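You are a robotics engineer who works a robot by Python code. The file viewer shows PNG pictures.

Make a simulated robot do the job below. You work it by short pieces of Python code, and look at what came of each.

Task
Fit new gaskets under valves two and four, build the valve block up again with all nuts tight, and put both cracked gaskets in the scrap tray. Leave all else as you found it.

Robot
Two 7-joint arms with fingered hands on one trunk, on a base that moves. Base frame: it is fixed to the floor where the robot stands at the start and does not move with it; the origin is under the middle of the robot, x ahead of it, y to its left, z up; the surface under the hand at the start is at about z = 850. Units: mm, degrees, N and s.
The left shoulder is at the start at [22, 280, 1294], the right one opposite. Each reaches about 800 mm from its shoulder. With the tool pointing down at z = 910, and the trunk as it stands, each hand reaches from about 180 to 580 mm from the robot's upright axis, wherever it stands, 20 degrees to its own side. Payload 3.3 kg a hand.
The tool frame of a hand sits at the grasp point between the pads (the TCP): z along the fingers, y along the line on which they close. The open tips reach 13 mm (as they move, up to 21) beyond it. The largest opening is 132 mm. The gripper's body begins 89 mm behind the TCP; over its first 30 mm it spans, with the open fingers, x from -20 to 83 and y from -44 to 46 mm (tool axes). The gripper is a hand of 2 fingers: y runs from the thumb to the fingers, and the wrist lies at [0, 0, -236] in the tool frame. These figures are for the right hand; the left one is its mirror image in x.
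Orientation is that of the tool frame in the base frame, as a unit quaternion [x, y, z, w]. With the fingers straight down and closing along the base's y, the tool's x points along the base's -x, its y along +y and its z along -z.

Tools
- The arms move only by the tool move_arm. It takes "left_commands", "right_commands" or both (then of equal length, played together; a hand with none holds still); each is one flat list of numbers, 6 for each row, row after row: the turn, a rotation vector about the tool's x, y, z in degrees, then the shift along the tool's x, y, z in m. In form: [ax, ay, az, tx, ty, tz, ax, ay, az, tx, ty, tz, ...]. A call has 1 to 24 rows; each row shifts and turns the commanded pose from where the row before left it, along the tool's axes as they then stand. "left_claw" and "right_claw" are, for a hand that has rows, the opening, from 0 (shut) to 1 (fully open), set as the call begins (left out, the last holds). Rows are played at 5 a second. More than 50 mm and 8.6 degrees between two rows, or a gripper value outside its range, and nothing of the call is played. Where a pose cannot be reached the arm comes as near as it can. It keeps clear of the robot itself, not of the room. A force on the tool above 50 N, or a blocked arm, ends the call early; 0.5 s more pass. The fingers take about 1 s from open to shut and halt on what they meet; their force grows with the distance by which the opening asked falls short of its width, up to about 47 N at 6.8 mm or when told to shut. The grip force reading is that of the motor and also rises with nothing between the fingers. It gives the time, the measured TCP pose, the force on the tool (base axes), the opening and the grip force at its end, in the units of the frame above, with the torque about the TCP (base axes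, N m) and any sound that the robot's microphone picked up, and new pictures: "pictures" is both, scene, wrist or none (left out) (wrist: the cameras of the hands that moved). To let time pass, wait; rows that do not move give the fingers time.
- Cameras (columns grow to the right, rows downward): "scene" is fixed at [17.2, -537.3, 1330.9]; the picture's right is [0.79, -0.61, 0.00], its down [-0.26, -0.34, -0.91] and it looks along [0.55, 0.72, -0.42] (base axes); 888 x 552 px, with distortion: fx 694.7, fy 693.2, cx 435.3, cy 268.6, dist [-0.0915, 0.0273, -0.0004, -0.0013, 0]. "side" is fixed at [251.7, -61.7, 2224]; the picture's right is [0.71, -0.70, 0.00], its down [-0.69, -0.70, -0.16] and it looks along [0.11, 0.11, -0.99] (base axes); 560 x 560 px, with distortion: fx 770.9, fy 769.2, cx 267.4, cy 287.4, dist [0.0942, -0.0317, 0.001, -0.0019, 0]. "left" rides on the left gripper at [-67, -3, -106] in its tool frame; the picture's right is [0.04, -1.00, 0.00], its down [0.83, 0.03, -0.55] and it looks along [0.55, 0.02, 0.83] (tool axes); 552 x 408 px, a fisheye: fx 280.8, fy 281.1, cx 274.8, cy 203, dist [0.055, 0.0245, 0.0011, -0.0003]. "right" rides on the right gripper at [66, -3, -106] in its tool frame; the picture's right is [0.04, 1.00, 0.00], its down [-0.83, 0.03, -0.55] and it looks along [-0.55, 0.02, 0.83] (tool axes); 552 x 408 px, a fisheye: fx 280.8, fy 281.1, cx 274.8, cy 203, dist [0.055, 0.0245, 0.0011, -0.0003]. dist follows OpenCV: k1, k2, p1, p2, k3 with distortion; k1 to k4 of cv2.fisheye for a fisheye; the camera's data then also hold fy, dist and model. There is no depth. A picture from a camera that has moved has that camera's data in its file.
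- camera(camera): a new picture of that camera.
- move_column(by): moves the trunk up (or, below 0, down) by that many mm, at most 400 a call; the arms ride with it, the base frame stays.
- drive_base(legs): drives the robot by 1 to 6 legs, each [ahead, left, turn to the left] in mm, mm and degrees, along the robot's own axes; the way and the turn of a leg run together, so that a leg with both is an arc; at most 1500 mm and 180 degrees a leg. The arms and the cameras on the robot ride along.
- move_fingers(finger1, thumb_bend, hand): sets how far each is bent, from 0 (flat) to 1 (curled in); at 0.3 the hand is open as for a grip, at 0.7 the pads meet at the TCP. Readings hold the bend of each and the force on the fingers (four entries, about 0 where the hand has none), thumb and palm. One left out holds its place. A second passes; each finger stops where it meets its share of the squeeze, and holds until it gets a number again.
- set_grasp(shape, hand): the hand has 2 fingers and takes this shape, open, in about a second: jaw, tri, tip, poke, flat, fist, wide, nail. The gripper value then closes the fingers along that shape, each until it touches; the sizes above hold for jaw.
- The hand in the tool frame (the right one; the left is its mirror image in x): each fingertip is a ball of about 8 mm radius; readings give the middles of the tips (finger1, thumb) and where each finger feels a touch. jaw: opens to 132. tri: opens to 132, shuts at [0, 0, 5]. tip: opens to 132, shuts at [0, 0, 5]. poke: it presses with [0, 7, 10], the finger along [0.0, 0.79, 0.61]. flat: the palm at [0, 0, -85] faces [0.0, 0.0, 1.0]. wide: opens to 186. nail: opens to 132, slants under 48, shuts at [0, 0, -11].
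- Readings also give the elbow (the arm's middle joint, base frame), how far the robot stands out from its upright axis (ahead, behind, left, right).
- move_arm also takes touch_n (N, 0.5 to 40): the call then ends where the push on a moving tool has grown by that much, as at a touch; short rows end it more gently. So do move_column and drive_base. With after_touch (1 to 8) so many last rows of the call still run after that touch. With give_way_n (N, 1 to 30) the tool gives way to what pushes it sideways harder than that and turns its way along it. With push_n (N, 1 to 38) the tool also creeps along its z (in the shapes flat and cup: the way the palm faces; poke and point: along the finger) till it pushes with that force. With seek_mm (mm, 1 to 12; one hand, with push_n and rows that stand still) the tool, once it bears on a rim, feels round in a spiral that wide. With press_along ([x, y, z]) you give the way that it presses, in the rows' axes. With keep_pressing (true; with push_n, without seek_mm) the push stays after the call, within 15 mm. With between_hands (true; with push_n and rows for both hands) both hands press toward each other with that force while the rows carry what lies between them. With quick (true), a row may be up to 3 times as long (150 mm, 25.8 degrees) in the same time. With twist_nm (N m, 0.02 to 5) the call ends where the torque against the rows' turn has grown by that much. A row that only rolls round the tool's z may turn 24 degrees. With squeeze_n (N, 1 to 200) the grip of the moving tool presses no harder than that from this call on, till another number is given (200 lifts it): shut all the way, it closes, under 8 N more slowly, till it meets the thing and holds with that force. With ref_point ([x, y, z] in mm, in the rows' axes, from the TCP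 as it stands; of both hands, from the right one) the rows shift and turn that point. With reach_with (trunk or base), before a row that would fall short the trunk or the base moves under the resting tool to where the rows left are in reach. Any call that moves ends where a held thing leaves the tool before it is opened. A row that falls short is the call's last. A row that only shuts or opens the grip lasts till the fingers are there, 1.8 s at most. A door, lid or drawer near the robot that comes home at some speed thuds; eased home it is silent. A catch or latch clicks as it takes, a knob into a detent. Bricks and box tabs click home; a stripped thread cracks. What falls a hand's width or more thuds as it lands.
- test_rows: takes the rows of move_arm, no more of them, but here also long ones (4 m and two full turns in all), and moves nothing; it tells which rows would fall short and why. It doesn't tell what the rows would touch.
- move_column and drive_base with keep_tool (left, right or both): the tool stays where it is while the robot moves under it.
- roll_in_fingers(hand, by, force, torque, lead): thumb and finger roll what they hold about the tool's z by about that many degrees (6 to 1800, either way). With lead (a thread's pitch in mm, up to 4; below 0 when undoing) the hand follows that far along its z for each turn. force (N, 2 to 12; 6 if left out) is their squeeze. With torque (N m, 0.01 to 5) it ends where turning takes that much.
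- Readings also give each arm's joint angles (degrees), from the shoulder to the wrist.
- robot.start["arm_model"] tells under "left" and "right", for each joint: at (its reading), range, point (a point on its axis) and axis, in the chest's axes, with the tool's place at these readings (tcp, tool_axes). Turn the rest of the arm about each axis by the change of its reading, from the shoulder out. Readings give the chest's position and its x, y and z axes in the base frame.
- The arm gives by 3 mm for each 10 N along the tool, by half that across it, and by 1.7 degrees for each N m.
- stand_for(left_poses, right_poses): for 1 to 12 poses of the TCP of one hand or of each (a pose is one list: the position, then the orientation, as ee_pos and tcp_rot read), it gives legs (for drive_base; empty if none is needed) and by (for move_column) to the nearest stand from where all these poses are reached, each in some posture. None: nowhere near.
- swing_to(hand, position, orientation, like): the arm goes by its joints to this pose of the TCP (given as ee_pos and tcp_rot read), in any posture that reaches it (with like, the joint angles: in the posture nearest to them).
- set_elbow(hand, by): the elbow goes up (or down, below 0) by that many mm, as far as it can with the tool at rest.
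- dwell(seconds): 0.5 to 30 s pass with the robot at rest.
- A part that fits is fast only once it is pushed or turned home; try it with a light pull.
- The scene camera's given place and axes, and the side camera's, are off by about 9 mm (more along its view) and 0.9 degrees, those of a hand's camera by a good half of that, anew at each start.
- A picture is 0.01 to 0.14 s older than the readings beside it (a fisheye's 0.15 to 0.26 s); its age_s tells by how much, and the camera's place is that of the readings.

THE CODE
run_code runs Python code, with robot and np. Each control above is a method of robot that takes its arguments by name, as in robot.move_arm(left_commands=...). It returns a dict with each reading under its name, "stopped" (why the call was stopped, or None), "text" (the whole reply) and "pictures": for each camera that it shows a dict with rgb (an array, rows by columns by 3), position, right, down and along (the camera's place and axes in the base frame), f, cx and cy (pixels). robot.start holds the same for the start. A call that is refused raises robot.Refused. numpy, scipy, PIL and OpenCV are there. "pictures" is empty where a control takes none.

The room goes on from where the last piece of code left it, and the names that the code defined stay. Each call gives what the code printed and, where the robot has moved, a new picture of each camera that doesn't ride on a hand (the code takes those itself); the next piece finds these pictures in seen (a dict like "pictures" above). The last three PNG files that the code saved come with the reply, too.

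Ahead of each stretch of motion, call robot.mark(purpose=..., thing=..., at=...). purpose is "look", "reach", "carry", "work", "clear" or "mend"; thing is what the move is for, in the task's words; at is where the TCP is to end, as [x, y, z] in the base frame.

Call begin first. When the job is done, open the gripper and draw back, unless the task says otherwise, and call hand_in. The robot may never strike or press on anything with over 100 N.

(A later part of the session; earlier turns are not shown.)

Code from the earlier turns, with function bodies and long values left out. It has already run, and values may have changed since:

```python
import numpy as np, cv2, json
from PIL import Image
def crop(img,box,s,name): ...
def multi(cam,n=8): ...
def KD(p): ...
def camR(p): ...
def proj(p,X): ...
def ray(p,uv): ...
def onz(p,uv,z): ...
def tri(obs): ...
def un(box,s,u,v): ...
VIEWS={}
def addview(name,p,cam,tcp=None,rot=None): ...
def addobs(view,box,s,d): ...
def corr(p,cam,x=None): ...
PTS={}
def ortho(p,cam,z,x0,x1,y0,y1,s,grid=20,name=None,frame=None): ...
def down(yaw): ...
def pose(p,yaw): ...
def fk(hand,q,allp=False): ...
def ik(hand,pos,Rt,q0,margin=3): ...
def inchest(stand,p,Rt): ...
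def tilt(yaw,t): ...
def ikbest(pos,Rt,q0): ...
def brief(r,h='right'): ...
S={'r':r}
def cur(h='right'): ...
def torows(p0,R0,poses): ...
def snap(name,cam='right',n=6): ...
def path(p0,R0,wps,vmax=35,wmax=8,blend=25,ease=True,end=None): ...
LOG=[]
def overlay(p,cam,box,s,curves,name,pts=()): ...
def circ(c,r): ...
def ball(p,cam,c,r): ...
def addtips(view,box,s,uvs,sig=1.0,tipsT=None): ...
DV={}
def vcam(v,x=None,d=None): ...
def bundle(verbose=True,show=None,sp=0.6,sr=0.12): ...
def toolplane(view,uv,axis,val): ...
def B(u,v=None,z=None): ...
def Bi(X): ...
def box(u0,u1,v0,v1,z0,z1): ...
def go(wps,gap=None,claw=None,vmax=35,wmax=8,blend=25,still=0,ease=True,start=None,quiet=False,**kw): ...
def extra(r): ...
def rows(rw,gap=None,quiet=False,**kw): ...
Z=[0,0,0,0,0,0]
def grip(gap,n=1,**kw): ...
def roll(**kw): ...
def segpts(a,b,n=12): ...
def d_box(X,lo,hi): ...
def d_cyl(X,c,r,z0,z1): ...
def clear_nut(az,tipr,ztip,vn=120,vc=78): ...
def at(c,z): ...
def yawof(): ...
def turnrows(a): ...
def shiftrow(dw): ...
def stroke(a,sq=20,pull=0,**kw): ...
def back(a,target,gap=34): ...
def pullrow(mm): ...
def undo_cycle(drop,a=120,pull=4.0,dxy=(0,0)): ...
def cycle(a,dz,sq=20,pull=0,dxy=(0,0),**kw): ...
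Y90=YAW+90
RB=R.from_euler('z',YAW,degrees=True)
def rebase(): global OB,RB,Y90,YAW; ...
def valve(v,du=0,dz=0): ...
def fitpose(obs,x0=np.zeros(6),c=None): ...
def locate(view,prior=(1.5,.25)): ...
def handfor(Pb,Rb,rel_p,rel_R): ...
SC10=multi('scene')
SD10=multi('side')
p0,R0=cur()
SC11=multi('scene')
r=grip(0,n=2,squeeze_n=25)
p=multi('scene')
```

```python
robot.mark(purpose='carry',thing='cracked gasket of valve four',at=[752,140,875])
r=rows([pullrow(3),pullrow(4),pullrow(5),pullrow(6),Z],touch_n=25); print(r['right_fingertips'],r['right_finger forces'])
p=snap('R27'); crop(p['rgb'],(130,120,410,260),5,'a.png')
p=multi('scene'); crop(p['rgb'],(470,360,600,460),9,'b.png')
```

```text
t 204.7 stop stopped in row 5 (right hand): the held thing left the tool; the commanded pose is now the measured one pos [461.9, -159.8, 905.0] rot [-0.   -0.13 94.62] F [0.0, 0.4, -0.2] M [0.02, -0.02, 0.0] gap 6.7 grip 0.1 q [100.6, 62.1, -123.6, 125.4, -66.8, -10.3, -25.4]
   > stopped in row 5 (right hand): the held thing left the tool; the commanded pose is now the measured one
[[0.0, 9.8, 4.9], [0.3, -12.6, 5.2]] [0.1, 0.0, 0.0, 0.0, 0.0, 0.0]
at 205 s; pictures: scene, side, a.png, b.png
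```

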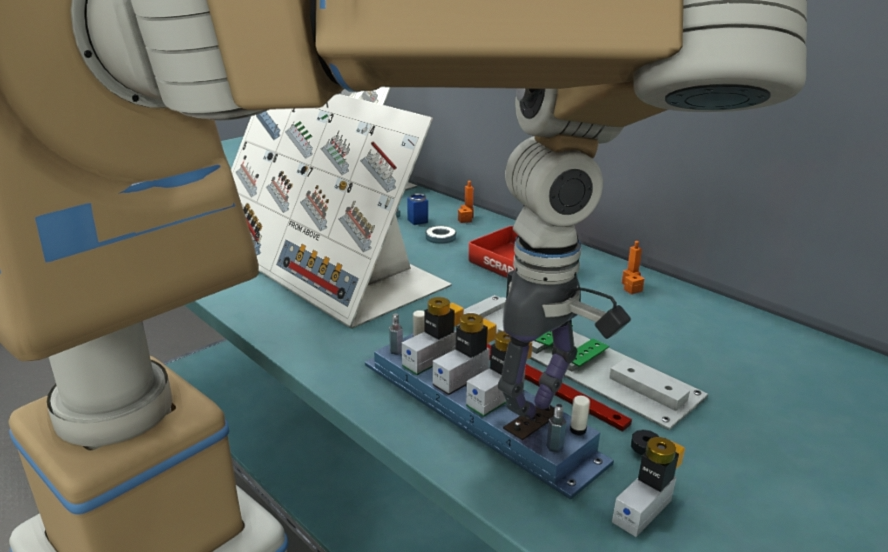

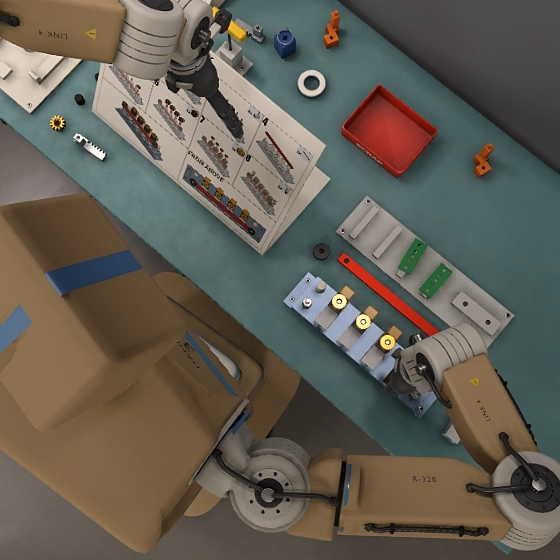

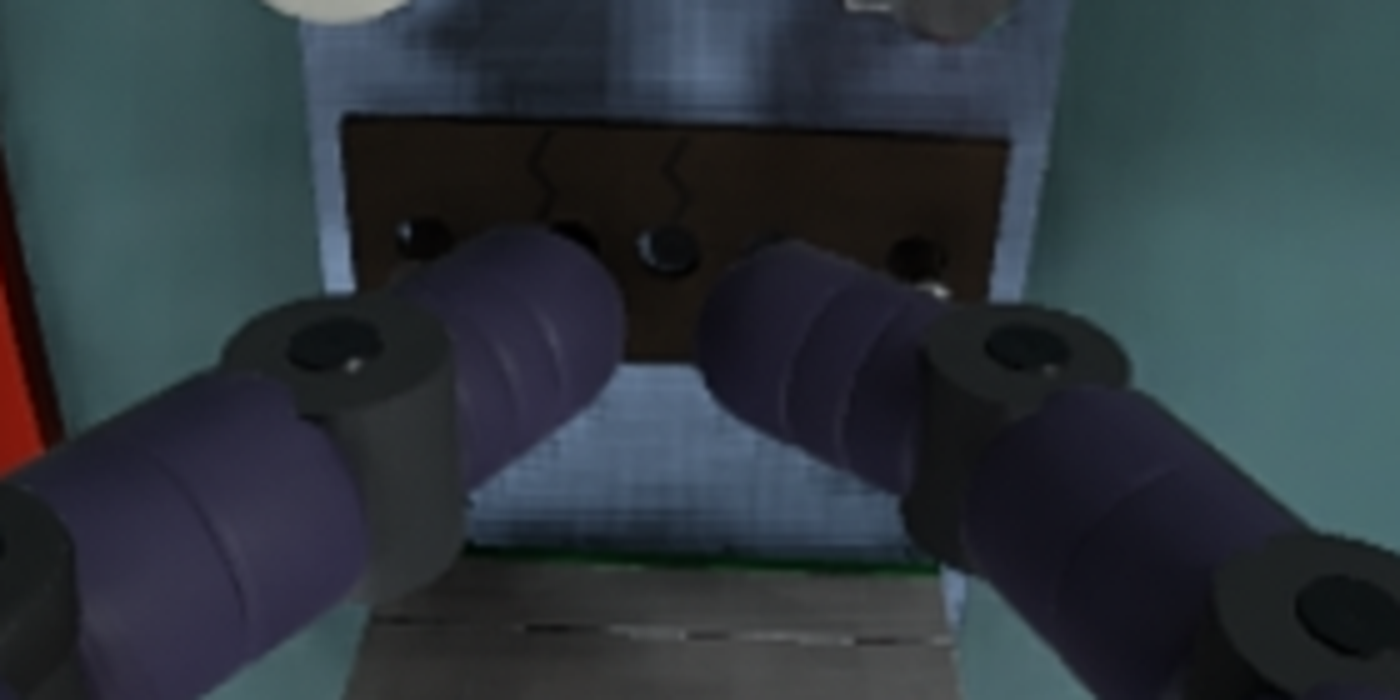

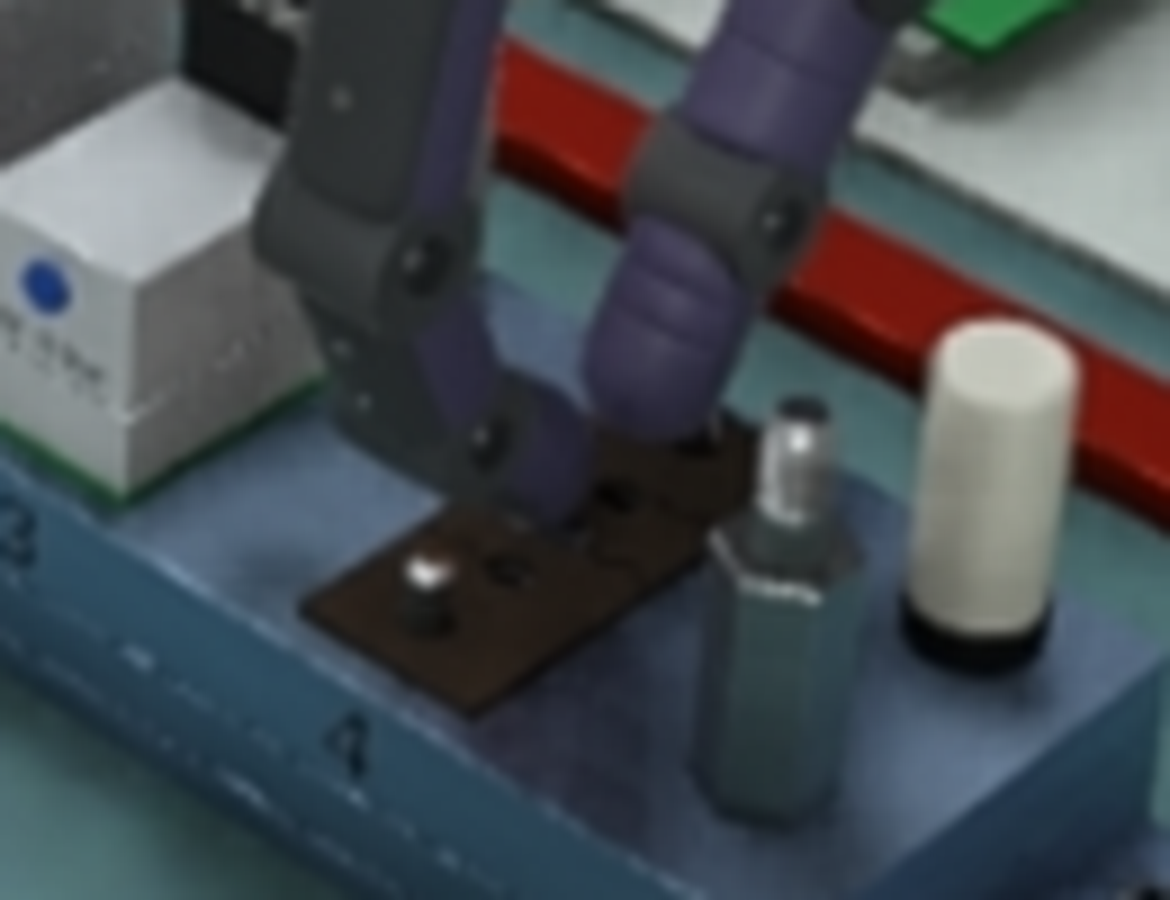

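```python
robot.mark(purpose='mend',thing='cracked gasket of valve four (pinch slid off; grip anew with the nails)',at=list(B(0,-78,885)))
r=go([(B(0,-78,915),down(Y90))],gap=70,vmax=10,ease=False)
r=robot.set_grasp(shape='nail',hand='right'); S['r']=r; brief(r); print(r['right_fingertips'])
r=go([(B(0,-78,906),down(Y90))],gap=70,vmax=5,still=3); print(r['right_fingertips'],r['right_bend'])
p=snap('R28'); crop(p['rgb'],(0,80,552,408),2.5,'a.png')
SC12=multi('scene',12); crop(SC12['rgb'],(470,320,600,460),9,'b.png')
```

```text
t 205.7 stop None pos [462.9, -157.5, 917.2] rot [-0.13 -0.26 94.62] F [0.2, 0.7, 0.0] M [-0.01, -0.01, 0.04] gap 69.0 grip 0.1 q [100.8, 61.6, -123.4, 125.2, -67.0, -9.8, -25.0]
t 206.6 stop None pos [462.9, -157.5, 917.0] rot [-0.   -0.13 94.62] F [-0.4, 0.6, -0.3] M [0.0, 0.03, 0.03] gap 125.2 grip 0.1 q [100.8, 61.6, -123.4, 125.2, -67.0, -9.8, -25.0]
[[0.0, 74.2, 4.8], [0.2, -74.2, 4.3]]
t 208.5 stop None pos [465.5, -157.8, 904.2] rot [-0.   -0.13 94.62] F [-0.2, 0.4, -1.0] M [-0.01, 0.01, 0.0] gap 70.5 grip 0.1 q [98.7, 61.0, -123.7, 123.6, -65.3, -11.1, -26.2]
[[0.0, 39.8, 4.2], [-0.3, -42.7, 3.9]] [0.51, 0.47]
at 208 s; pictures: scene, side, a.png, b.png
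```

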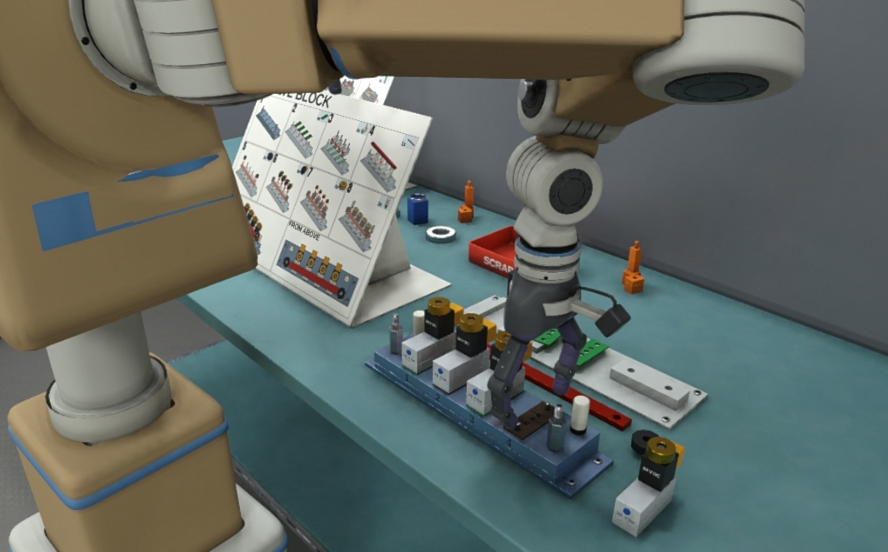

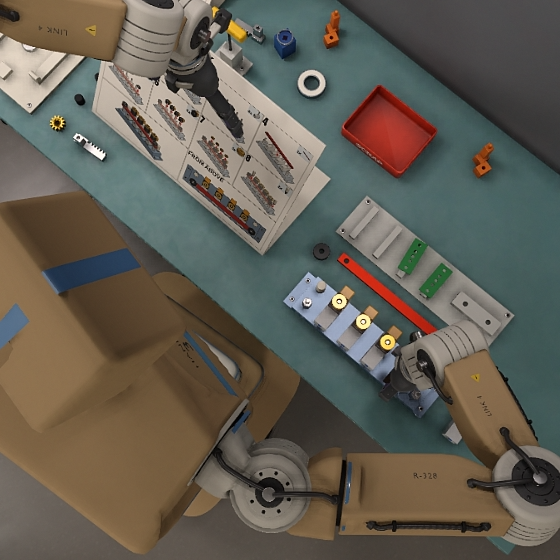

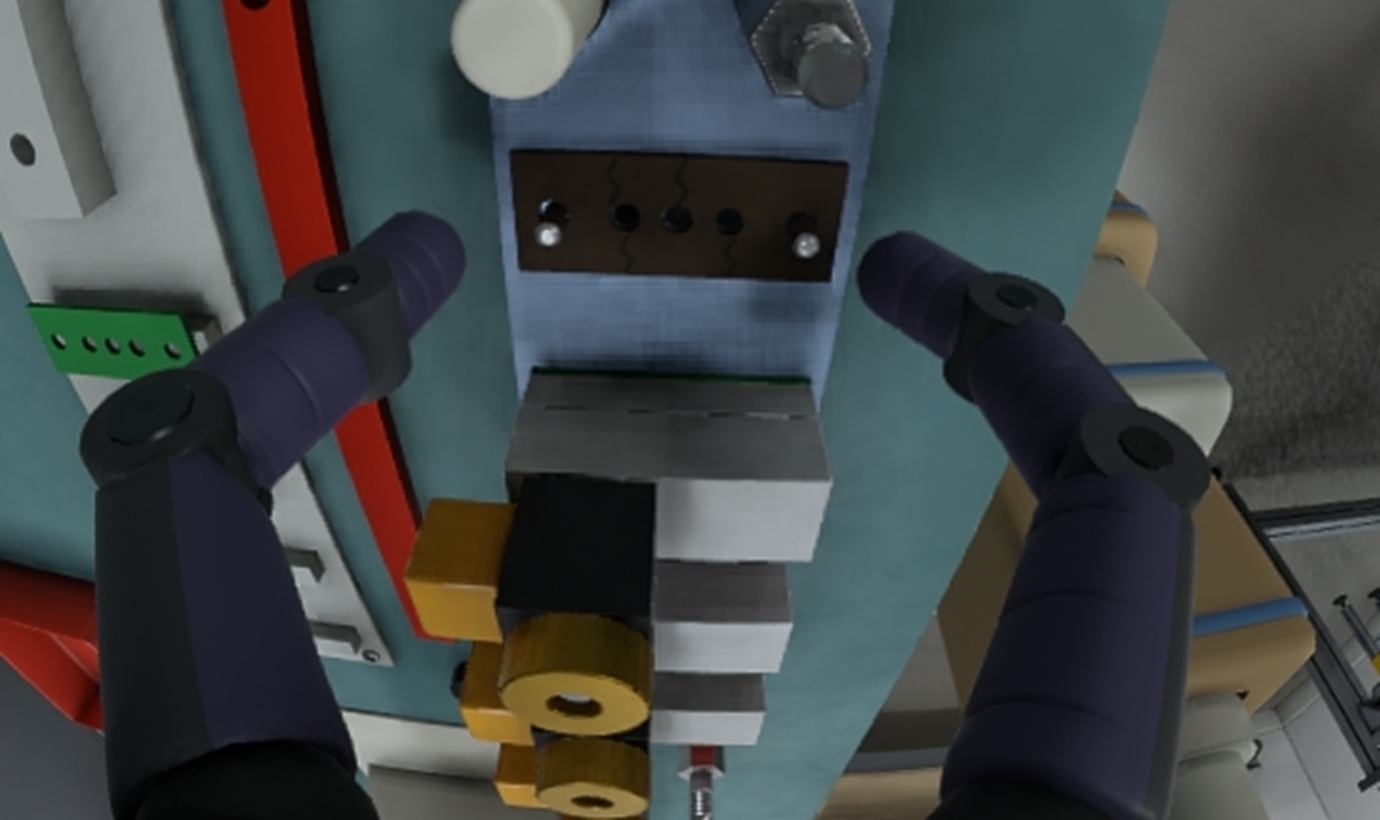

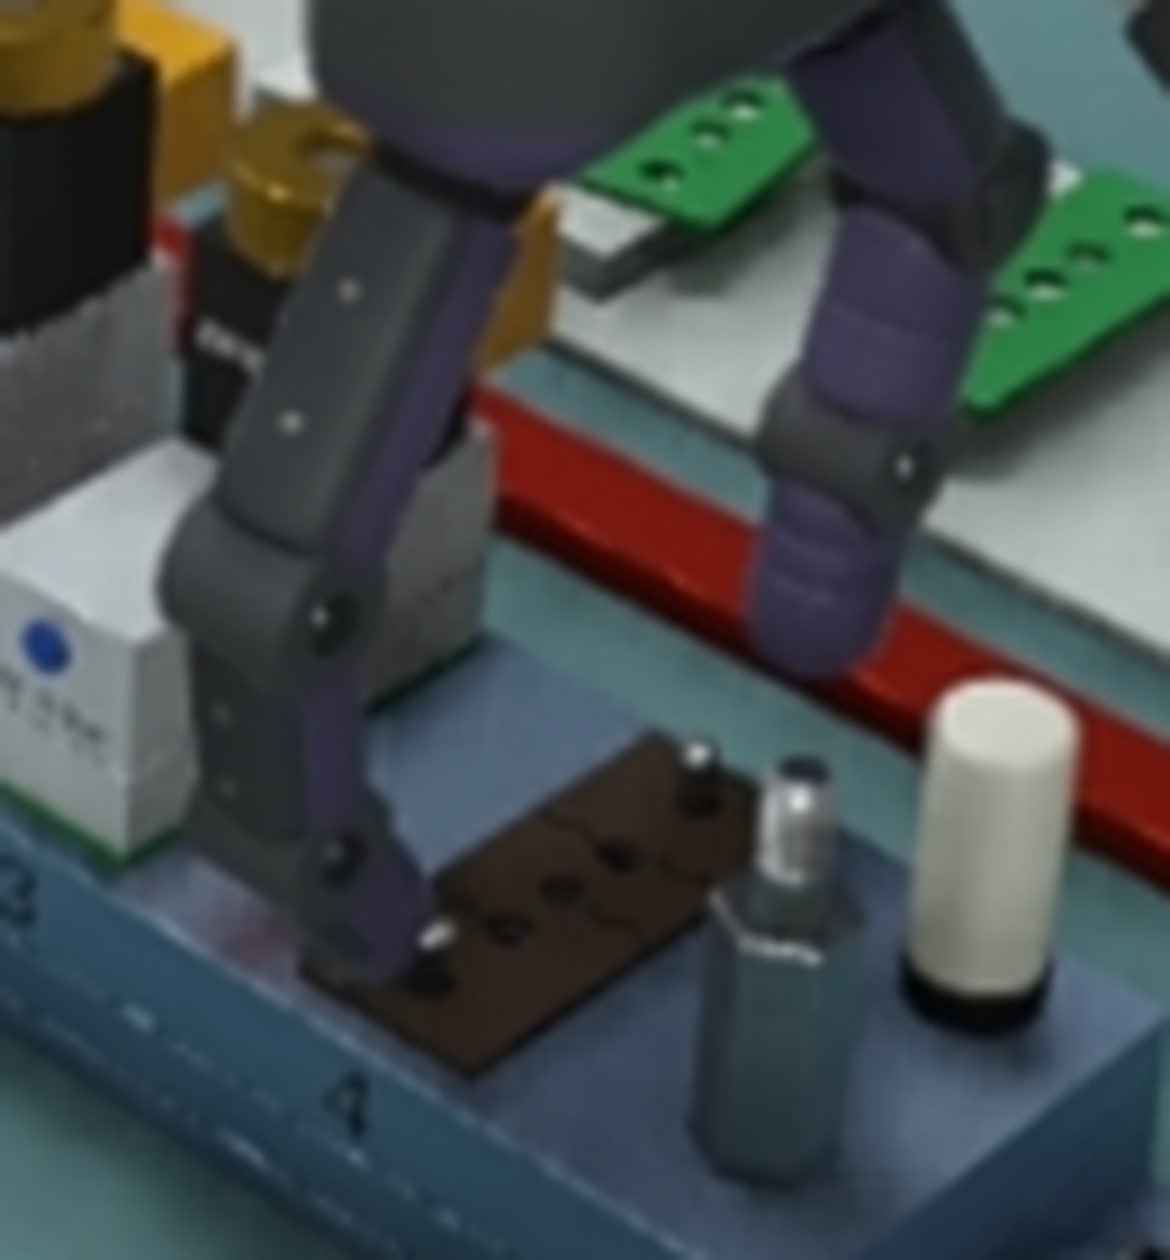

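```python
r=grip(52,n=3); print(r['right_bend'])
p=snap('R29'); crop(p['rgb'],(0,80,552,408),2.5,'a.png')
SC13=multi('scene',12); crop(SC13['rgb'],(470,320,600,460),9,'b.png')
```

```text
t 210.0 stop None pos [465.5, -157.8, 904.2] rot [-0.   -0.13 94.62] F [-0.1, 0.1, -0.9] M [0.02, 0.01, -0.01] gap 52.4 grip 0.1 q [98.7, 61.0, -123.7, 123.6, -65.3, -11.1, -26.2]
   tips [[0.2, 34.3, -8.4], [0.6, -34.3, -8.4]] [0.0, 0.1, 0.0, 0.0, 0.0, 0.1]
[0.57, 0.4]
at 210 s; pictures: scene, side, a.png, b.png
```

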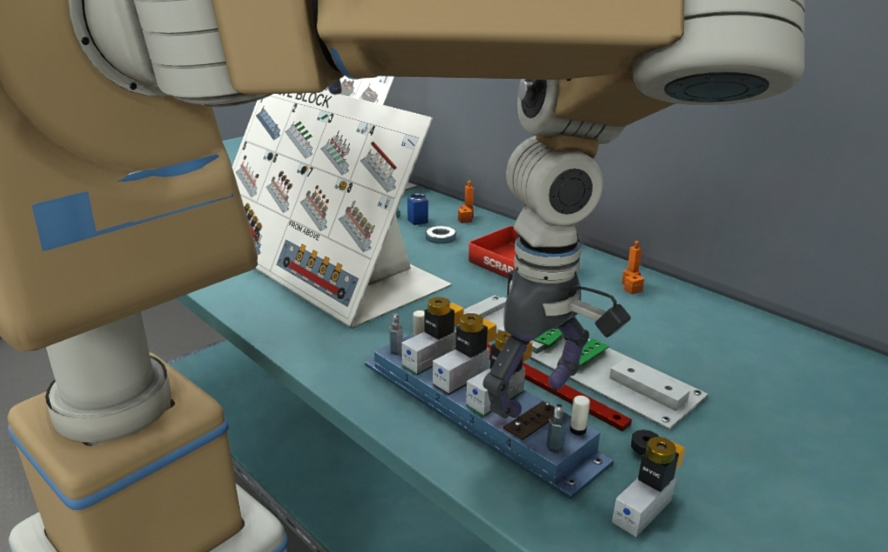

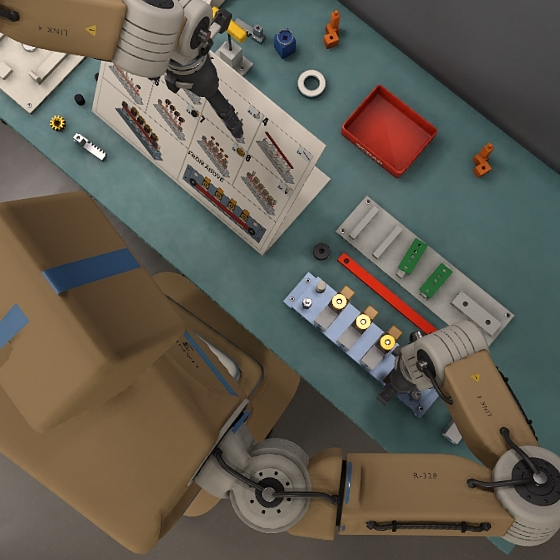

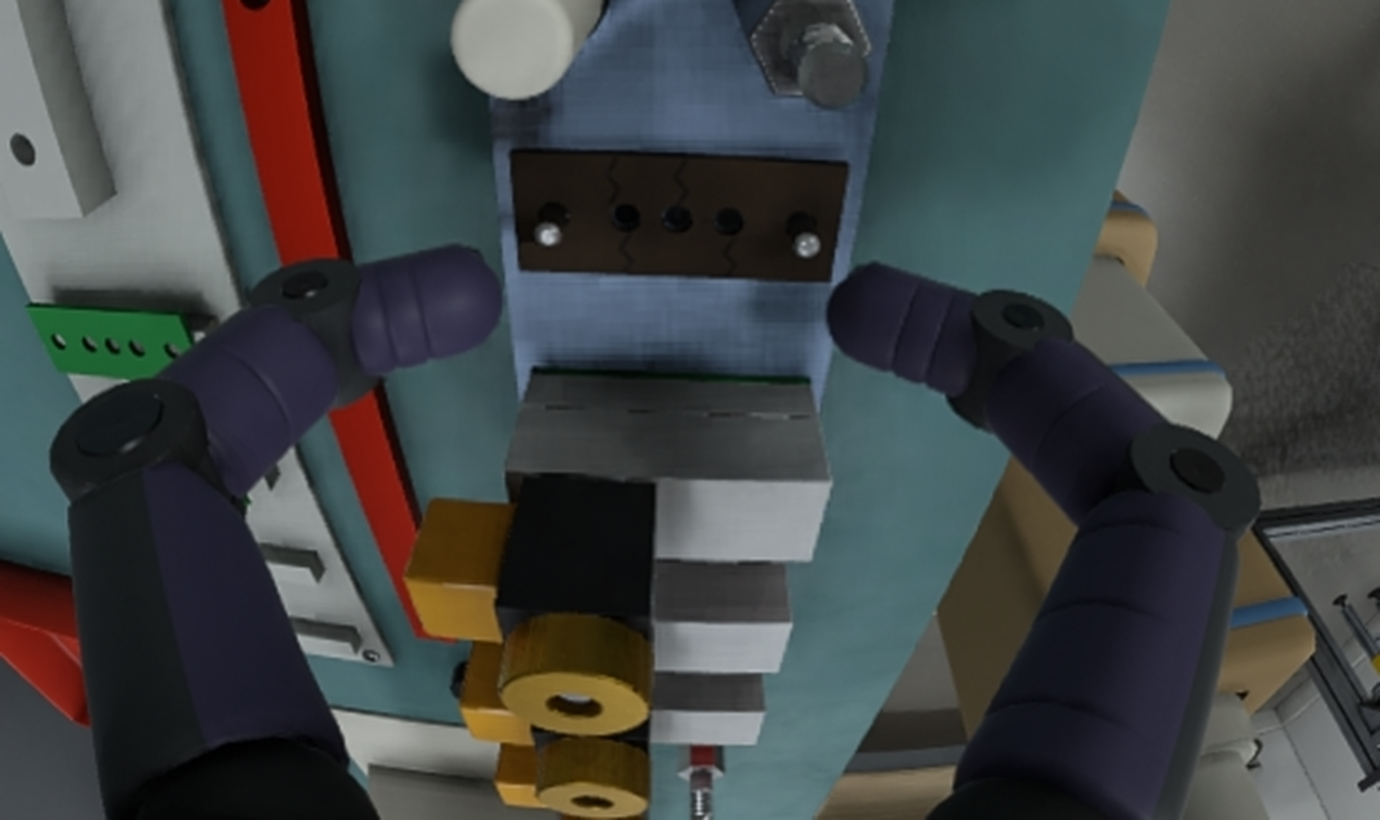

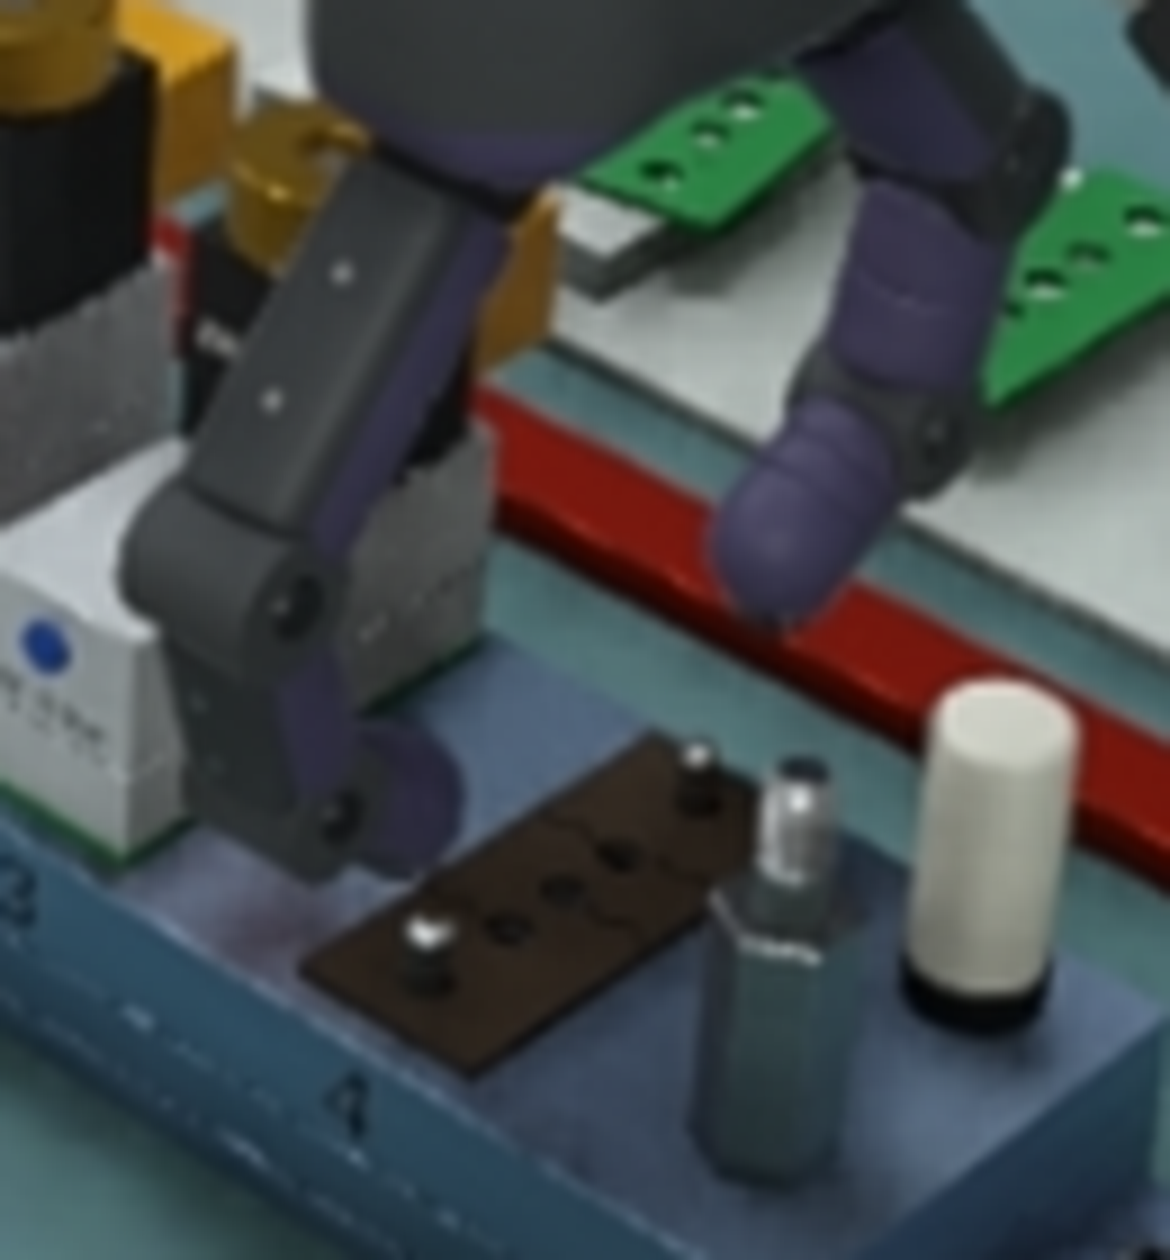

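```python
V=VIEWS['R29']; im=V['p']['rgb'].astype(float); im=(255*(im/255)**0.6).astype(np.uint8)
a=Image.fromarray(im).crop((140,165,220,240)).resize((720,675),Image.LANCZOS); b=Image.fromarray(im).crop((320,170,400,245)).resize((720,675),Image.LANCZOS)
Image.fromarray(np.hstack([a,b])).save('a.png')
im=(255*(SC13['rgb']/255)**0.55).astype(np.uint8); q=dict(SC13); q['rgb']=im
tips=[V['tcp']+DV['R25'][:3]+V['rot'].apply(t) for t in S['r']['right_fingertips']]
overlay(q,'scene',(485,360,575,430),14,[ball(q,'scene',t,8) for t in tips],'b.png')
for x_ in (2,4,6): print(x_,toolplane('R29',un((0,80),2.5,478,250),0,x_),toolplane('R29',un((0,80),2.5,872,263),0,x_))
print(toolplane('R29',un((0,80),2.5,305,286),0,9.5),toolplane('R29',un((0,80),2.5,1022,315),0,9.5))
```

```text
2 [  2.   -32.46   5.77] [ 2.   37.85  6.91]
4 [  4.  -31.3   2.2] [ 4.   36.66  3.31]
6 [  6.   -30.14  -1.36] [ 6.   35.47 -0.3 ]
[  9.5  -52.09 -19.73] [  9.5   54.01 -19.81]
at 210 s; pictures: a.png, b.png
```

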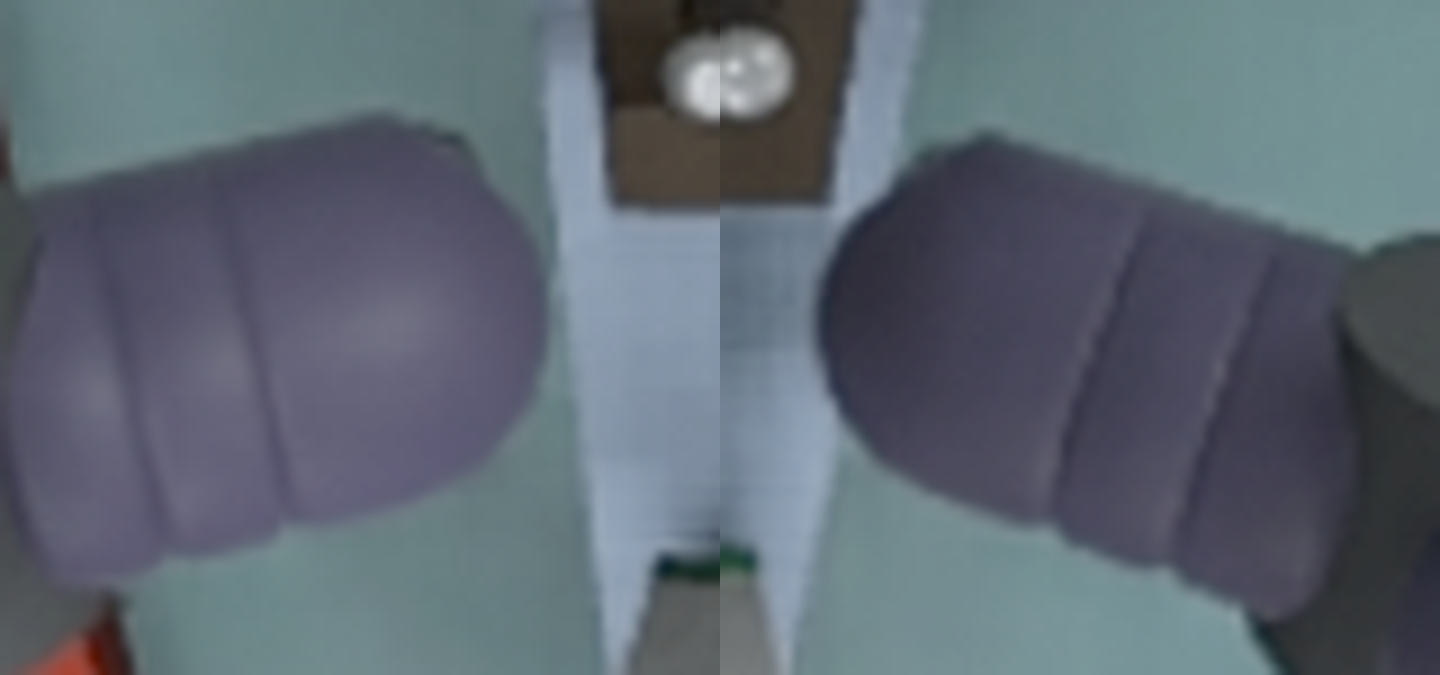

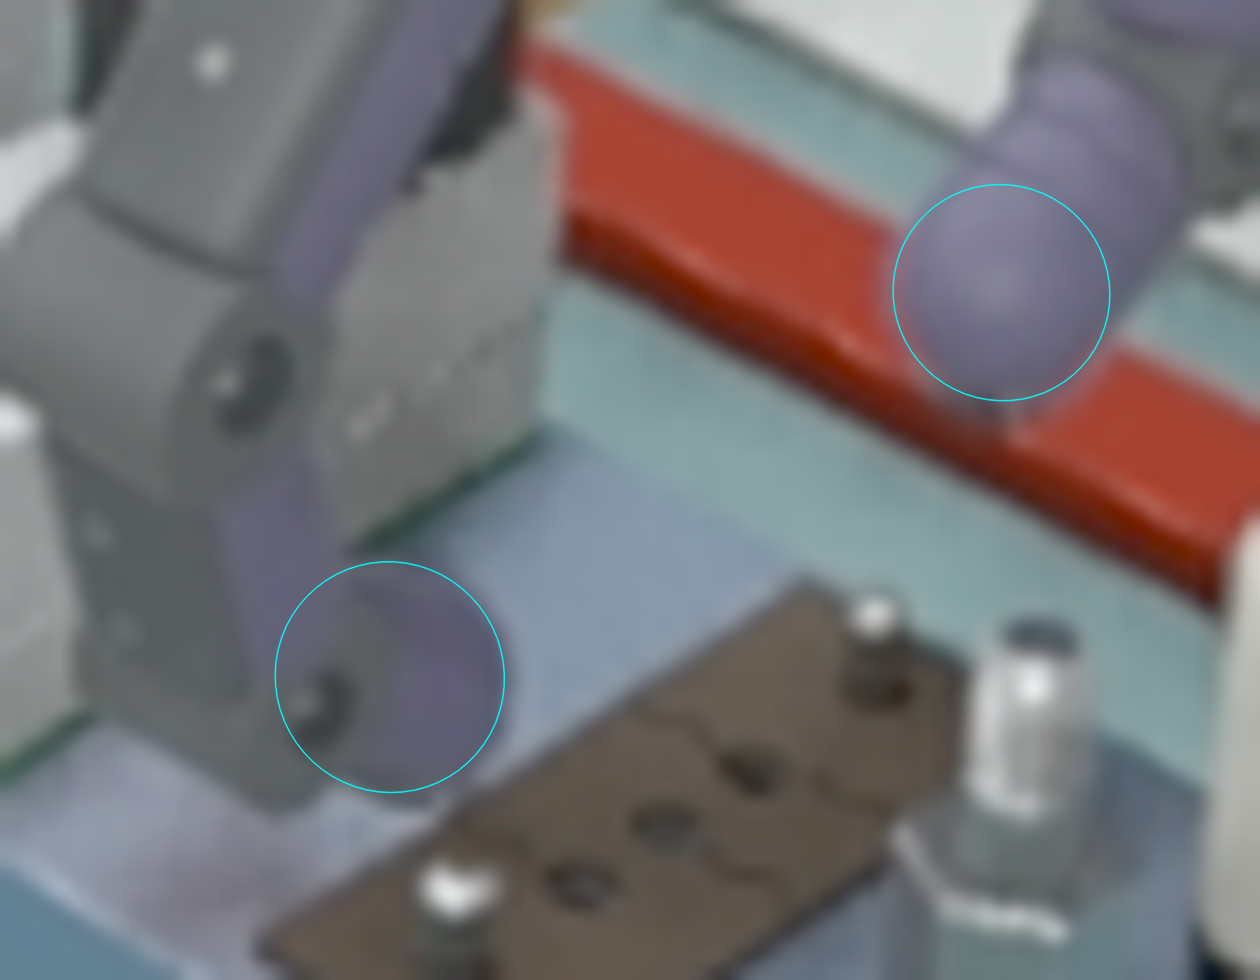

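```python
r=go([(B(0,-78,889)-DV['R25'][:3],down(Y90))],gap=54.5,vmax=6,still=2); print(r['right_fingertips'])
p=snap('R30'); 
def gam(p,g=0.6): q=dict(p); q['rgb']=(255*(p['rgb']/255)**g).astype(np.uint8); return q
crop(gam(p)['rgb'],(130,120,410,260),5,'a.png')
SC14=multi('scene',12); crop(gam(SC14)['rgb'],(485,370,585,450),12,'b.png')
print(Bi(cur()[0]+DV['R25'][:3]))
```

```text
t 211.3 stop None pos [463.7, -159.9, 889.1] rot [ 0.13  0.51 94.46] F [1.4, -0.2, 0.9] M [0.0, 0.02, 0.02] gap 52.8 grip 0.1 q [95.7, 60.1, -124.2, 121.6, -63.3, -12.7, -27.5]
[[0.4, 34.9, -7.2], [0.2, -35.3, -7.8]]
[ -0.31 -79.22 889.62]
at 211 s; pictures: scene, side, a.png, b.png
```

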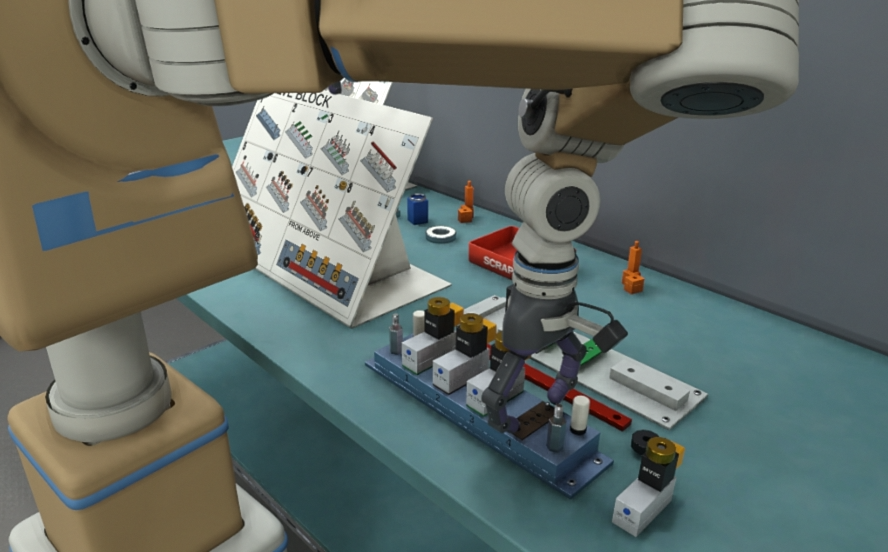

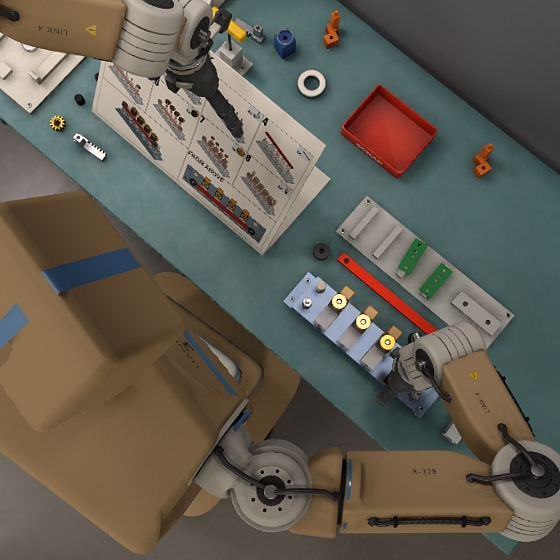

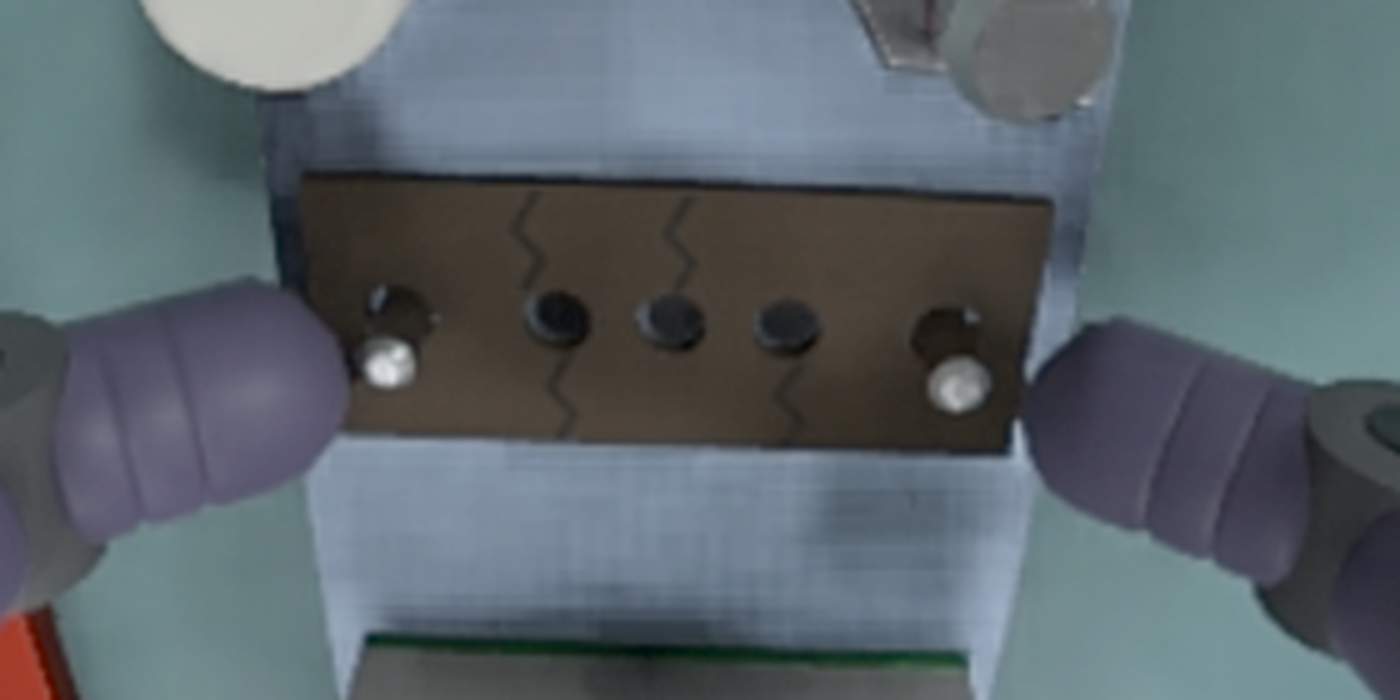

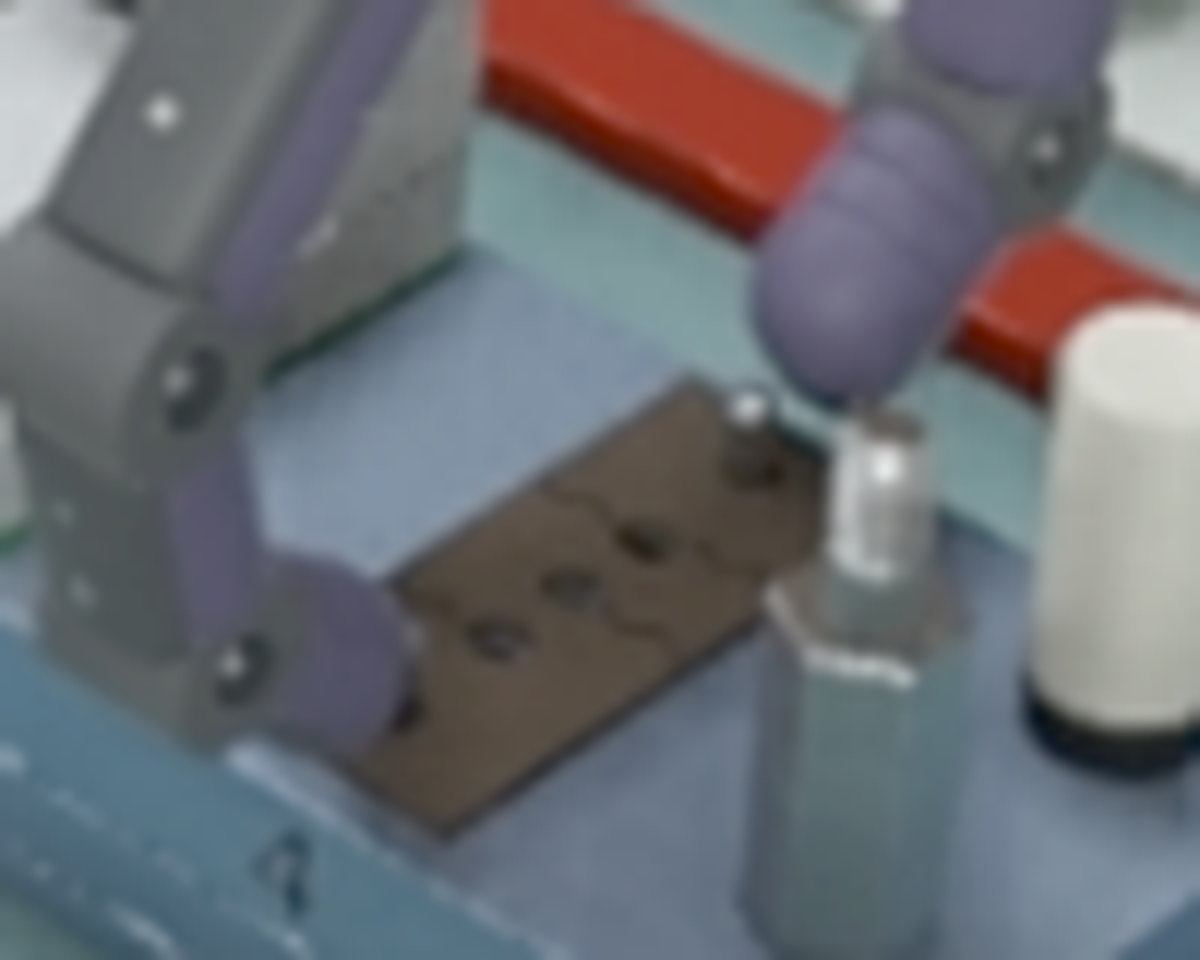

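```python
addobs('R30',(130,120),5,dict(p4r=(388,364),p4f=(959,386),stR=(1040,47)))
im=VIEWS['R30']['p']; crop(gam(im)['rgb'],(130,0,410,140),5,'a.png')
locate('R30'); q=vcam('R30')
for z in (885,887):
    print(z,'thumb nail',Bi(onz(q,un((130,120),5,297,293),z)),'finger nail',Bi(onz(q,un((130,120),5,1075,335),z)))
print('gasket',Bi(onz(q,[un((130,120),5,*c) for c in [(301,180),(1054,208),(1008,453)]],882.6)))
print('block edges',Bi(onz(q,[un((130,120),5,*c) for c in [(274,220),(1083,250),(310,520),(1020,540)]],880.3)))
V=VIEWS['R30']; print([Bi(V['tcp']+DV['R30'][:3]+V['rot'].apply(t)) for t in S['r']['right_fingertips']])
print('inner',Bi(onz(q,[un((130,120),5,349,385),un((130,120),5,1025,415)],897.5)))
```

```text
R30 corr [ 0.53  0.76 -1.37  0.07  0.34  0.22] rms px 0.12 true tcp in block [  0.35 -79.08 887.73]
885 thumb nail [[ 32.52 -81.44 885.  ]] finger nail [[-34.77 -80.15 885.  ]]
887 thumb nail [[ 31.88 -82.54 887.  ]] finger nail [[-34.11 -81.27 887.  ]]
gasket [[ 31.82 -90.95 882.6 ]
 [-31.56 -90.99 882.6 ]
 [-31.46 -65.86 882.6 ]]
block edges [[ 35.35 -86.06 880.3 ]
 [-35.52 -86.1  880.3 ]
 [ 35.78 -53.21 880.3 ]
 [-35.12 -53.81 880.3 ]]
[array([-34.5 , -79.35, 895.18]), array([ 35.7 , -79.35, 895.28])]
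inner [[ 25.23 -80.25 897.5 ]
 [-27.92 -79.73 897.5 ]]
at 211 s; pictures: a.png
```

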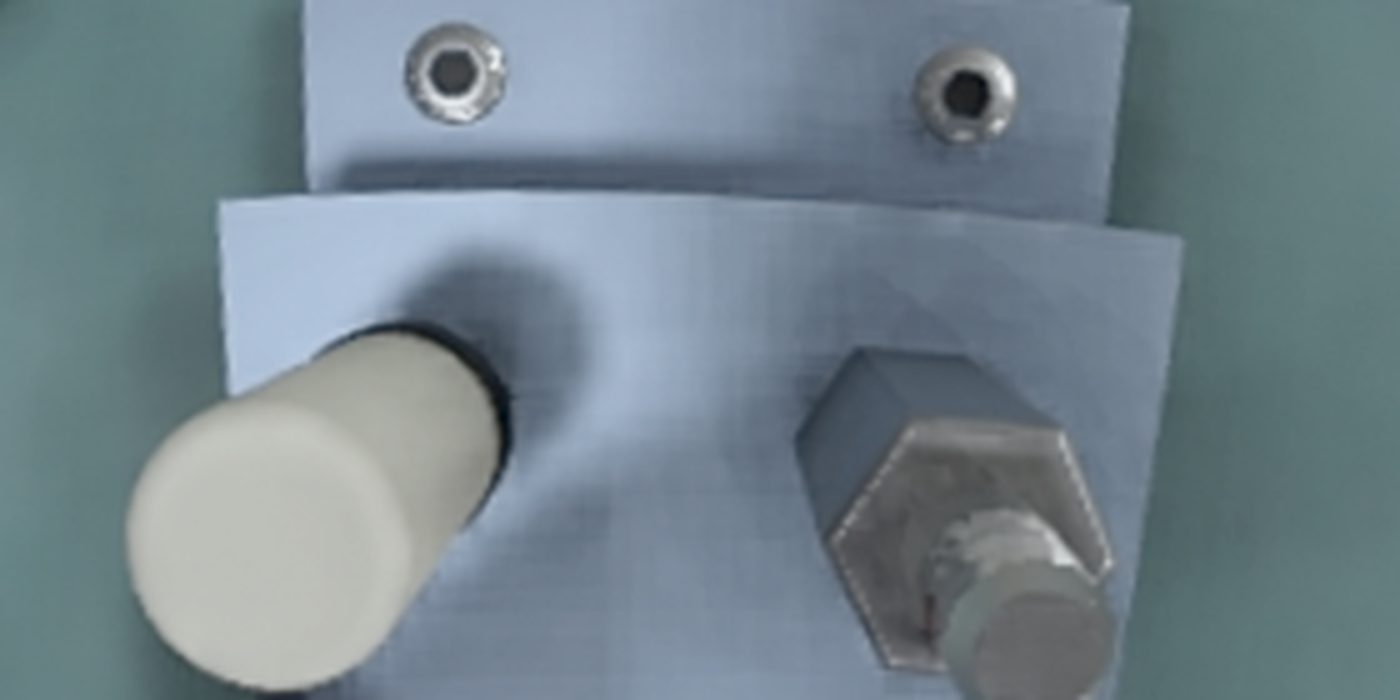

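```python
r=rows([shiftrow(RB.apply([1.1,1.0,-2.0]))])
r=rows([Z]*4,push_n=9); print(r['right_fingertips'],r['right_finger forces'])
p=snap('R31'); crop(gam(p)['rgb'],(130,120,410,260),5,'a.png')
r=rows([Z]*3,gap=0,squeeze_n=7,push_n=9); print(r['right_fingertips'],r['right_finger forces'])
p=snap('R32'); crop(gam(p)['rgb'],(130,120,410,260),5,'b.png')
SC15=multi('scene',12); crop(gam(SC15)['rgb'],(485,370,585,450),12,'c.png')
```

```text
t 211.8 stop None pos [463.4, -158.8, 887.3] rot [-0.    0.51 94.46] F [0.1, 0.7, -0.3] M [0.01, -0.01, 0.01] gap 52.8 grip 0.0 q [95.4, 59.8, -124.2, 121.4, -63.0, -12.9, -27.4]
t 213.0 stop None pos [463.6, -158.5, 881.3] rot [ 0.13  0.51 94.46] F [-1.4, -1.3, 7.4] M [0.01, 0.05, 0.05] gap 53.5 grip 0.0 q [94.3, 59.4, -124.2, 120.3, -62.0, -13.3, -28.1]
[[0.1, 36.4, -7.0], [0.4, -36.3, -8.4]] [3.9, 0.0, 0.0, 0.0, 3.1, 0.0]
t 214.1 stop None pos [462.4, -158.6, 881.1] rot [-0.    0.39 94.62] F [-1.0, -2.2, 10.6] M [-0.01, -0.04, 0.01] gap 51.5 grip 6.7 q [94.0, 59.5, -124.2, 120.3, -61.8, -13.7, -28.3]
[[0.0, 36.2, -7.8], [0.0, -34.7, -8.7]] [10.5, 0.0, 0.0, 0.1, 11.4, 0.0]
at 214 s; pictures: scene, side, a.png, b.png, c.png
```

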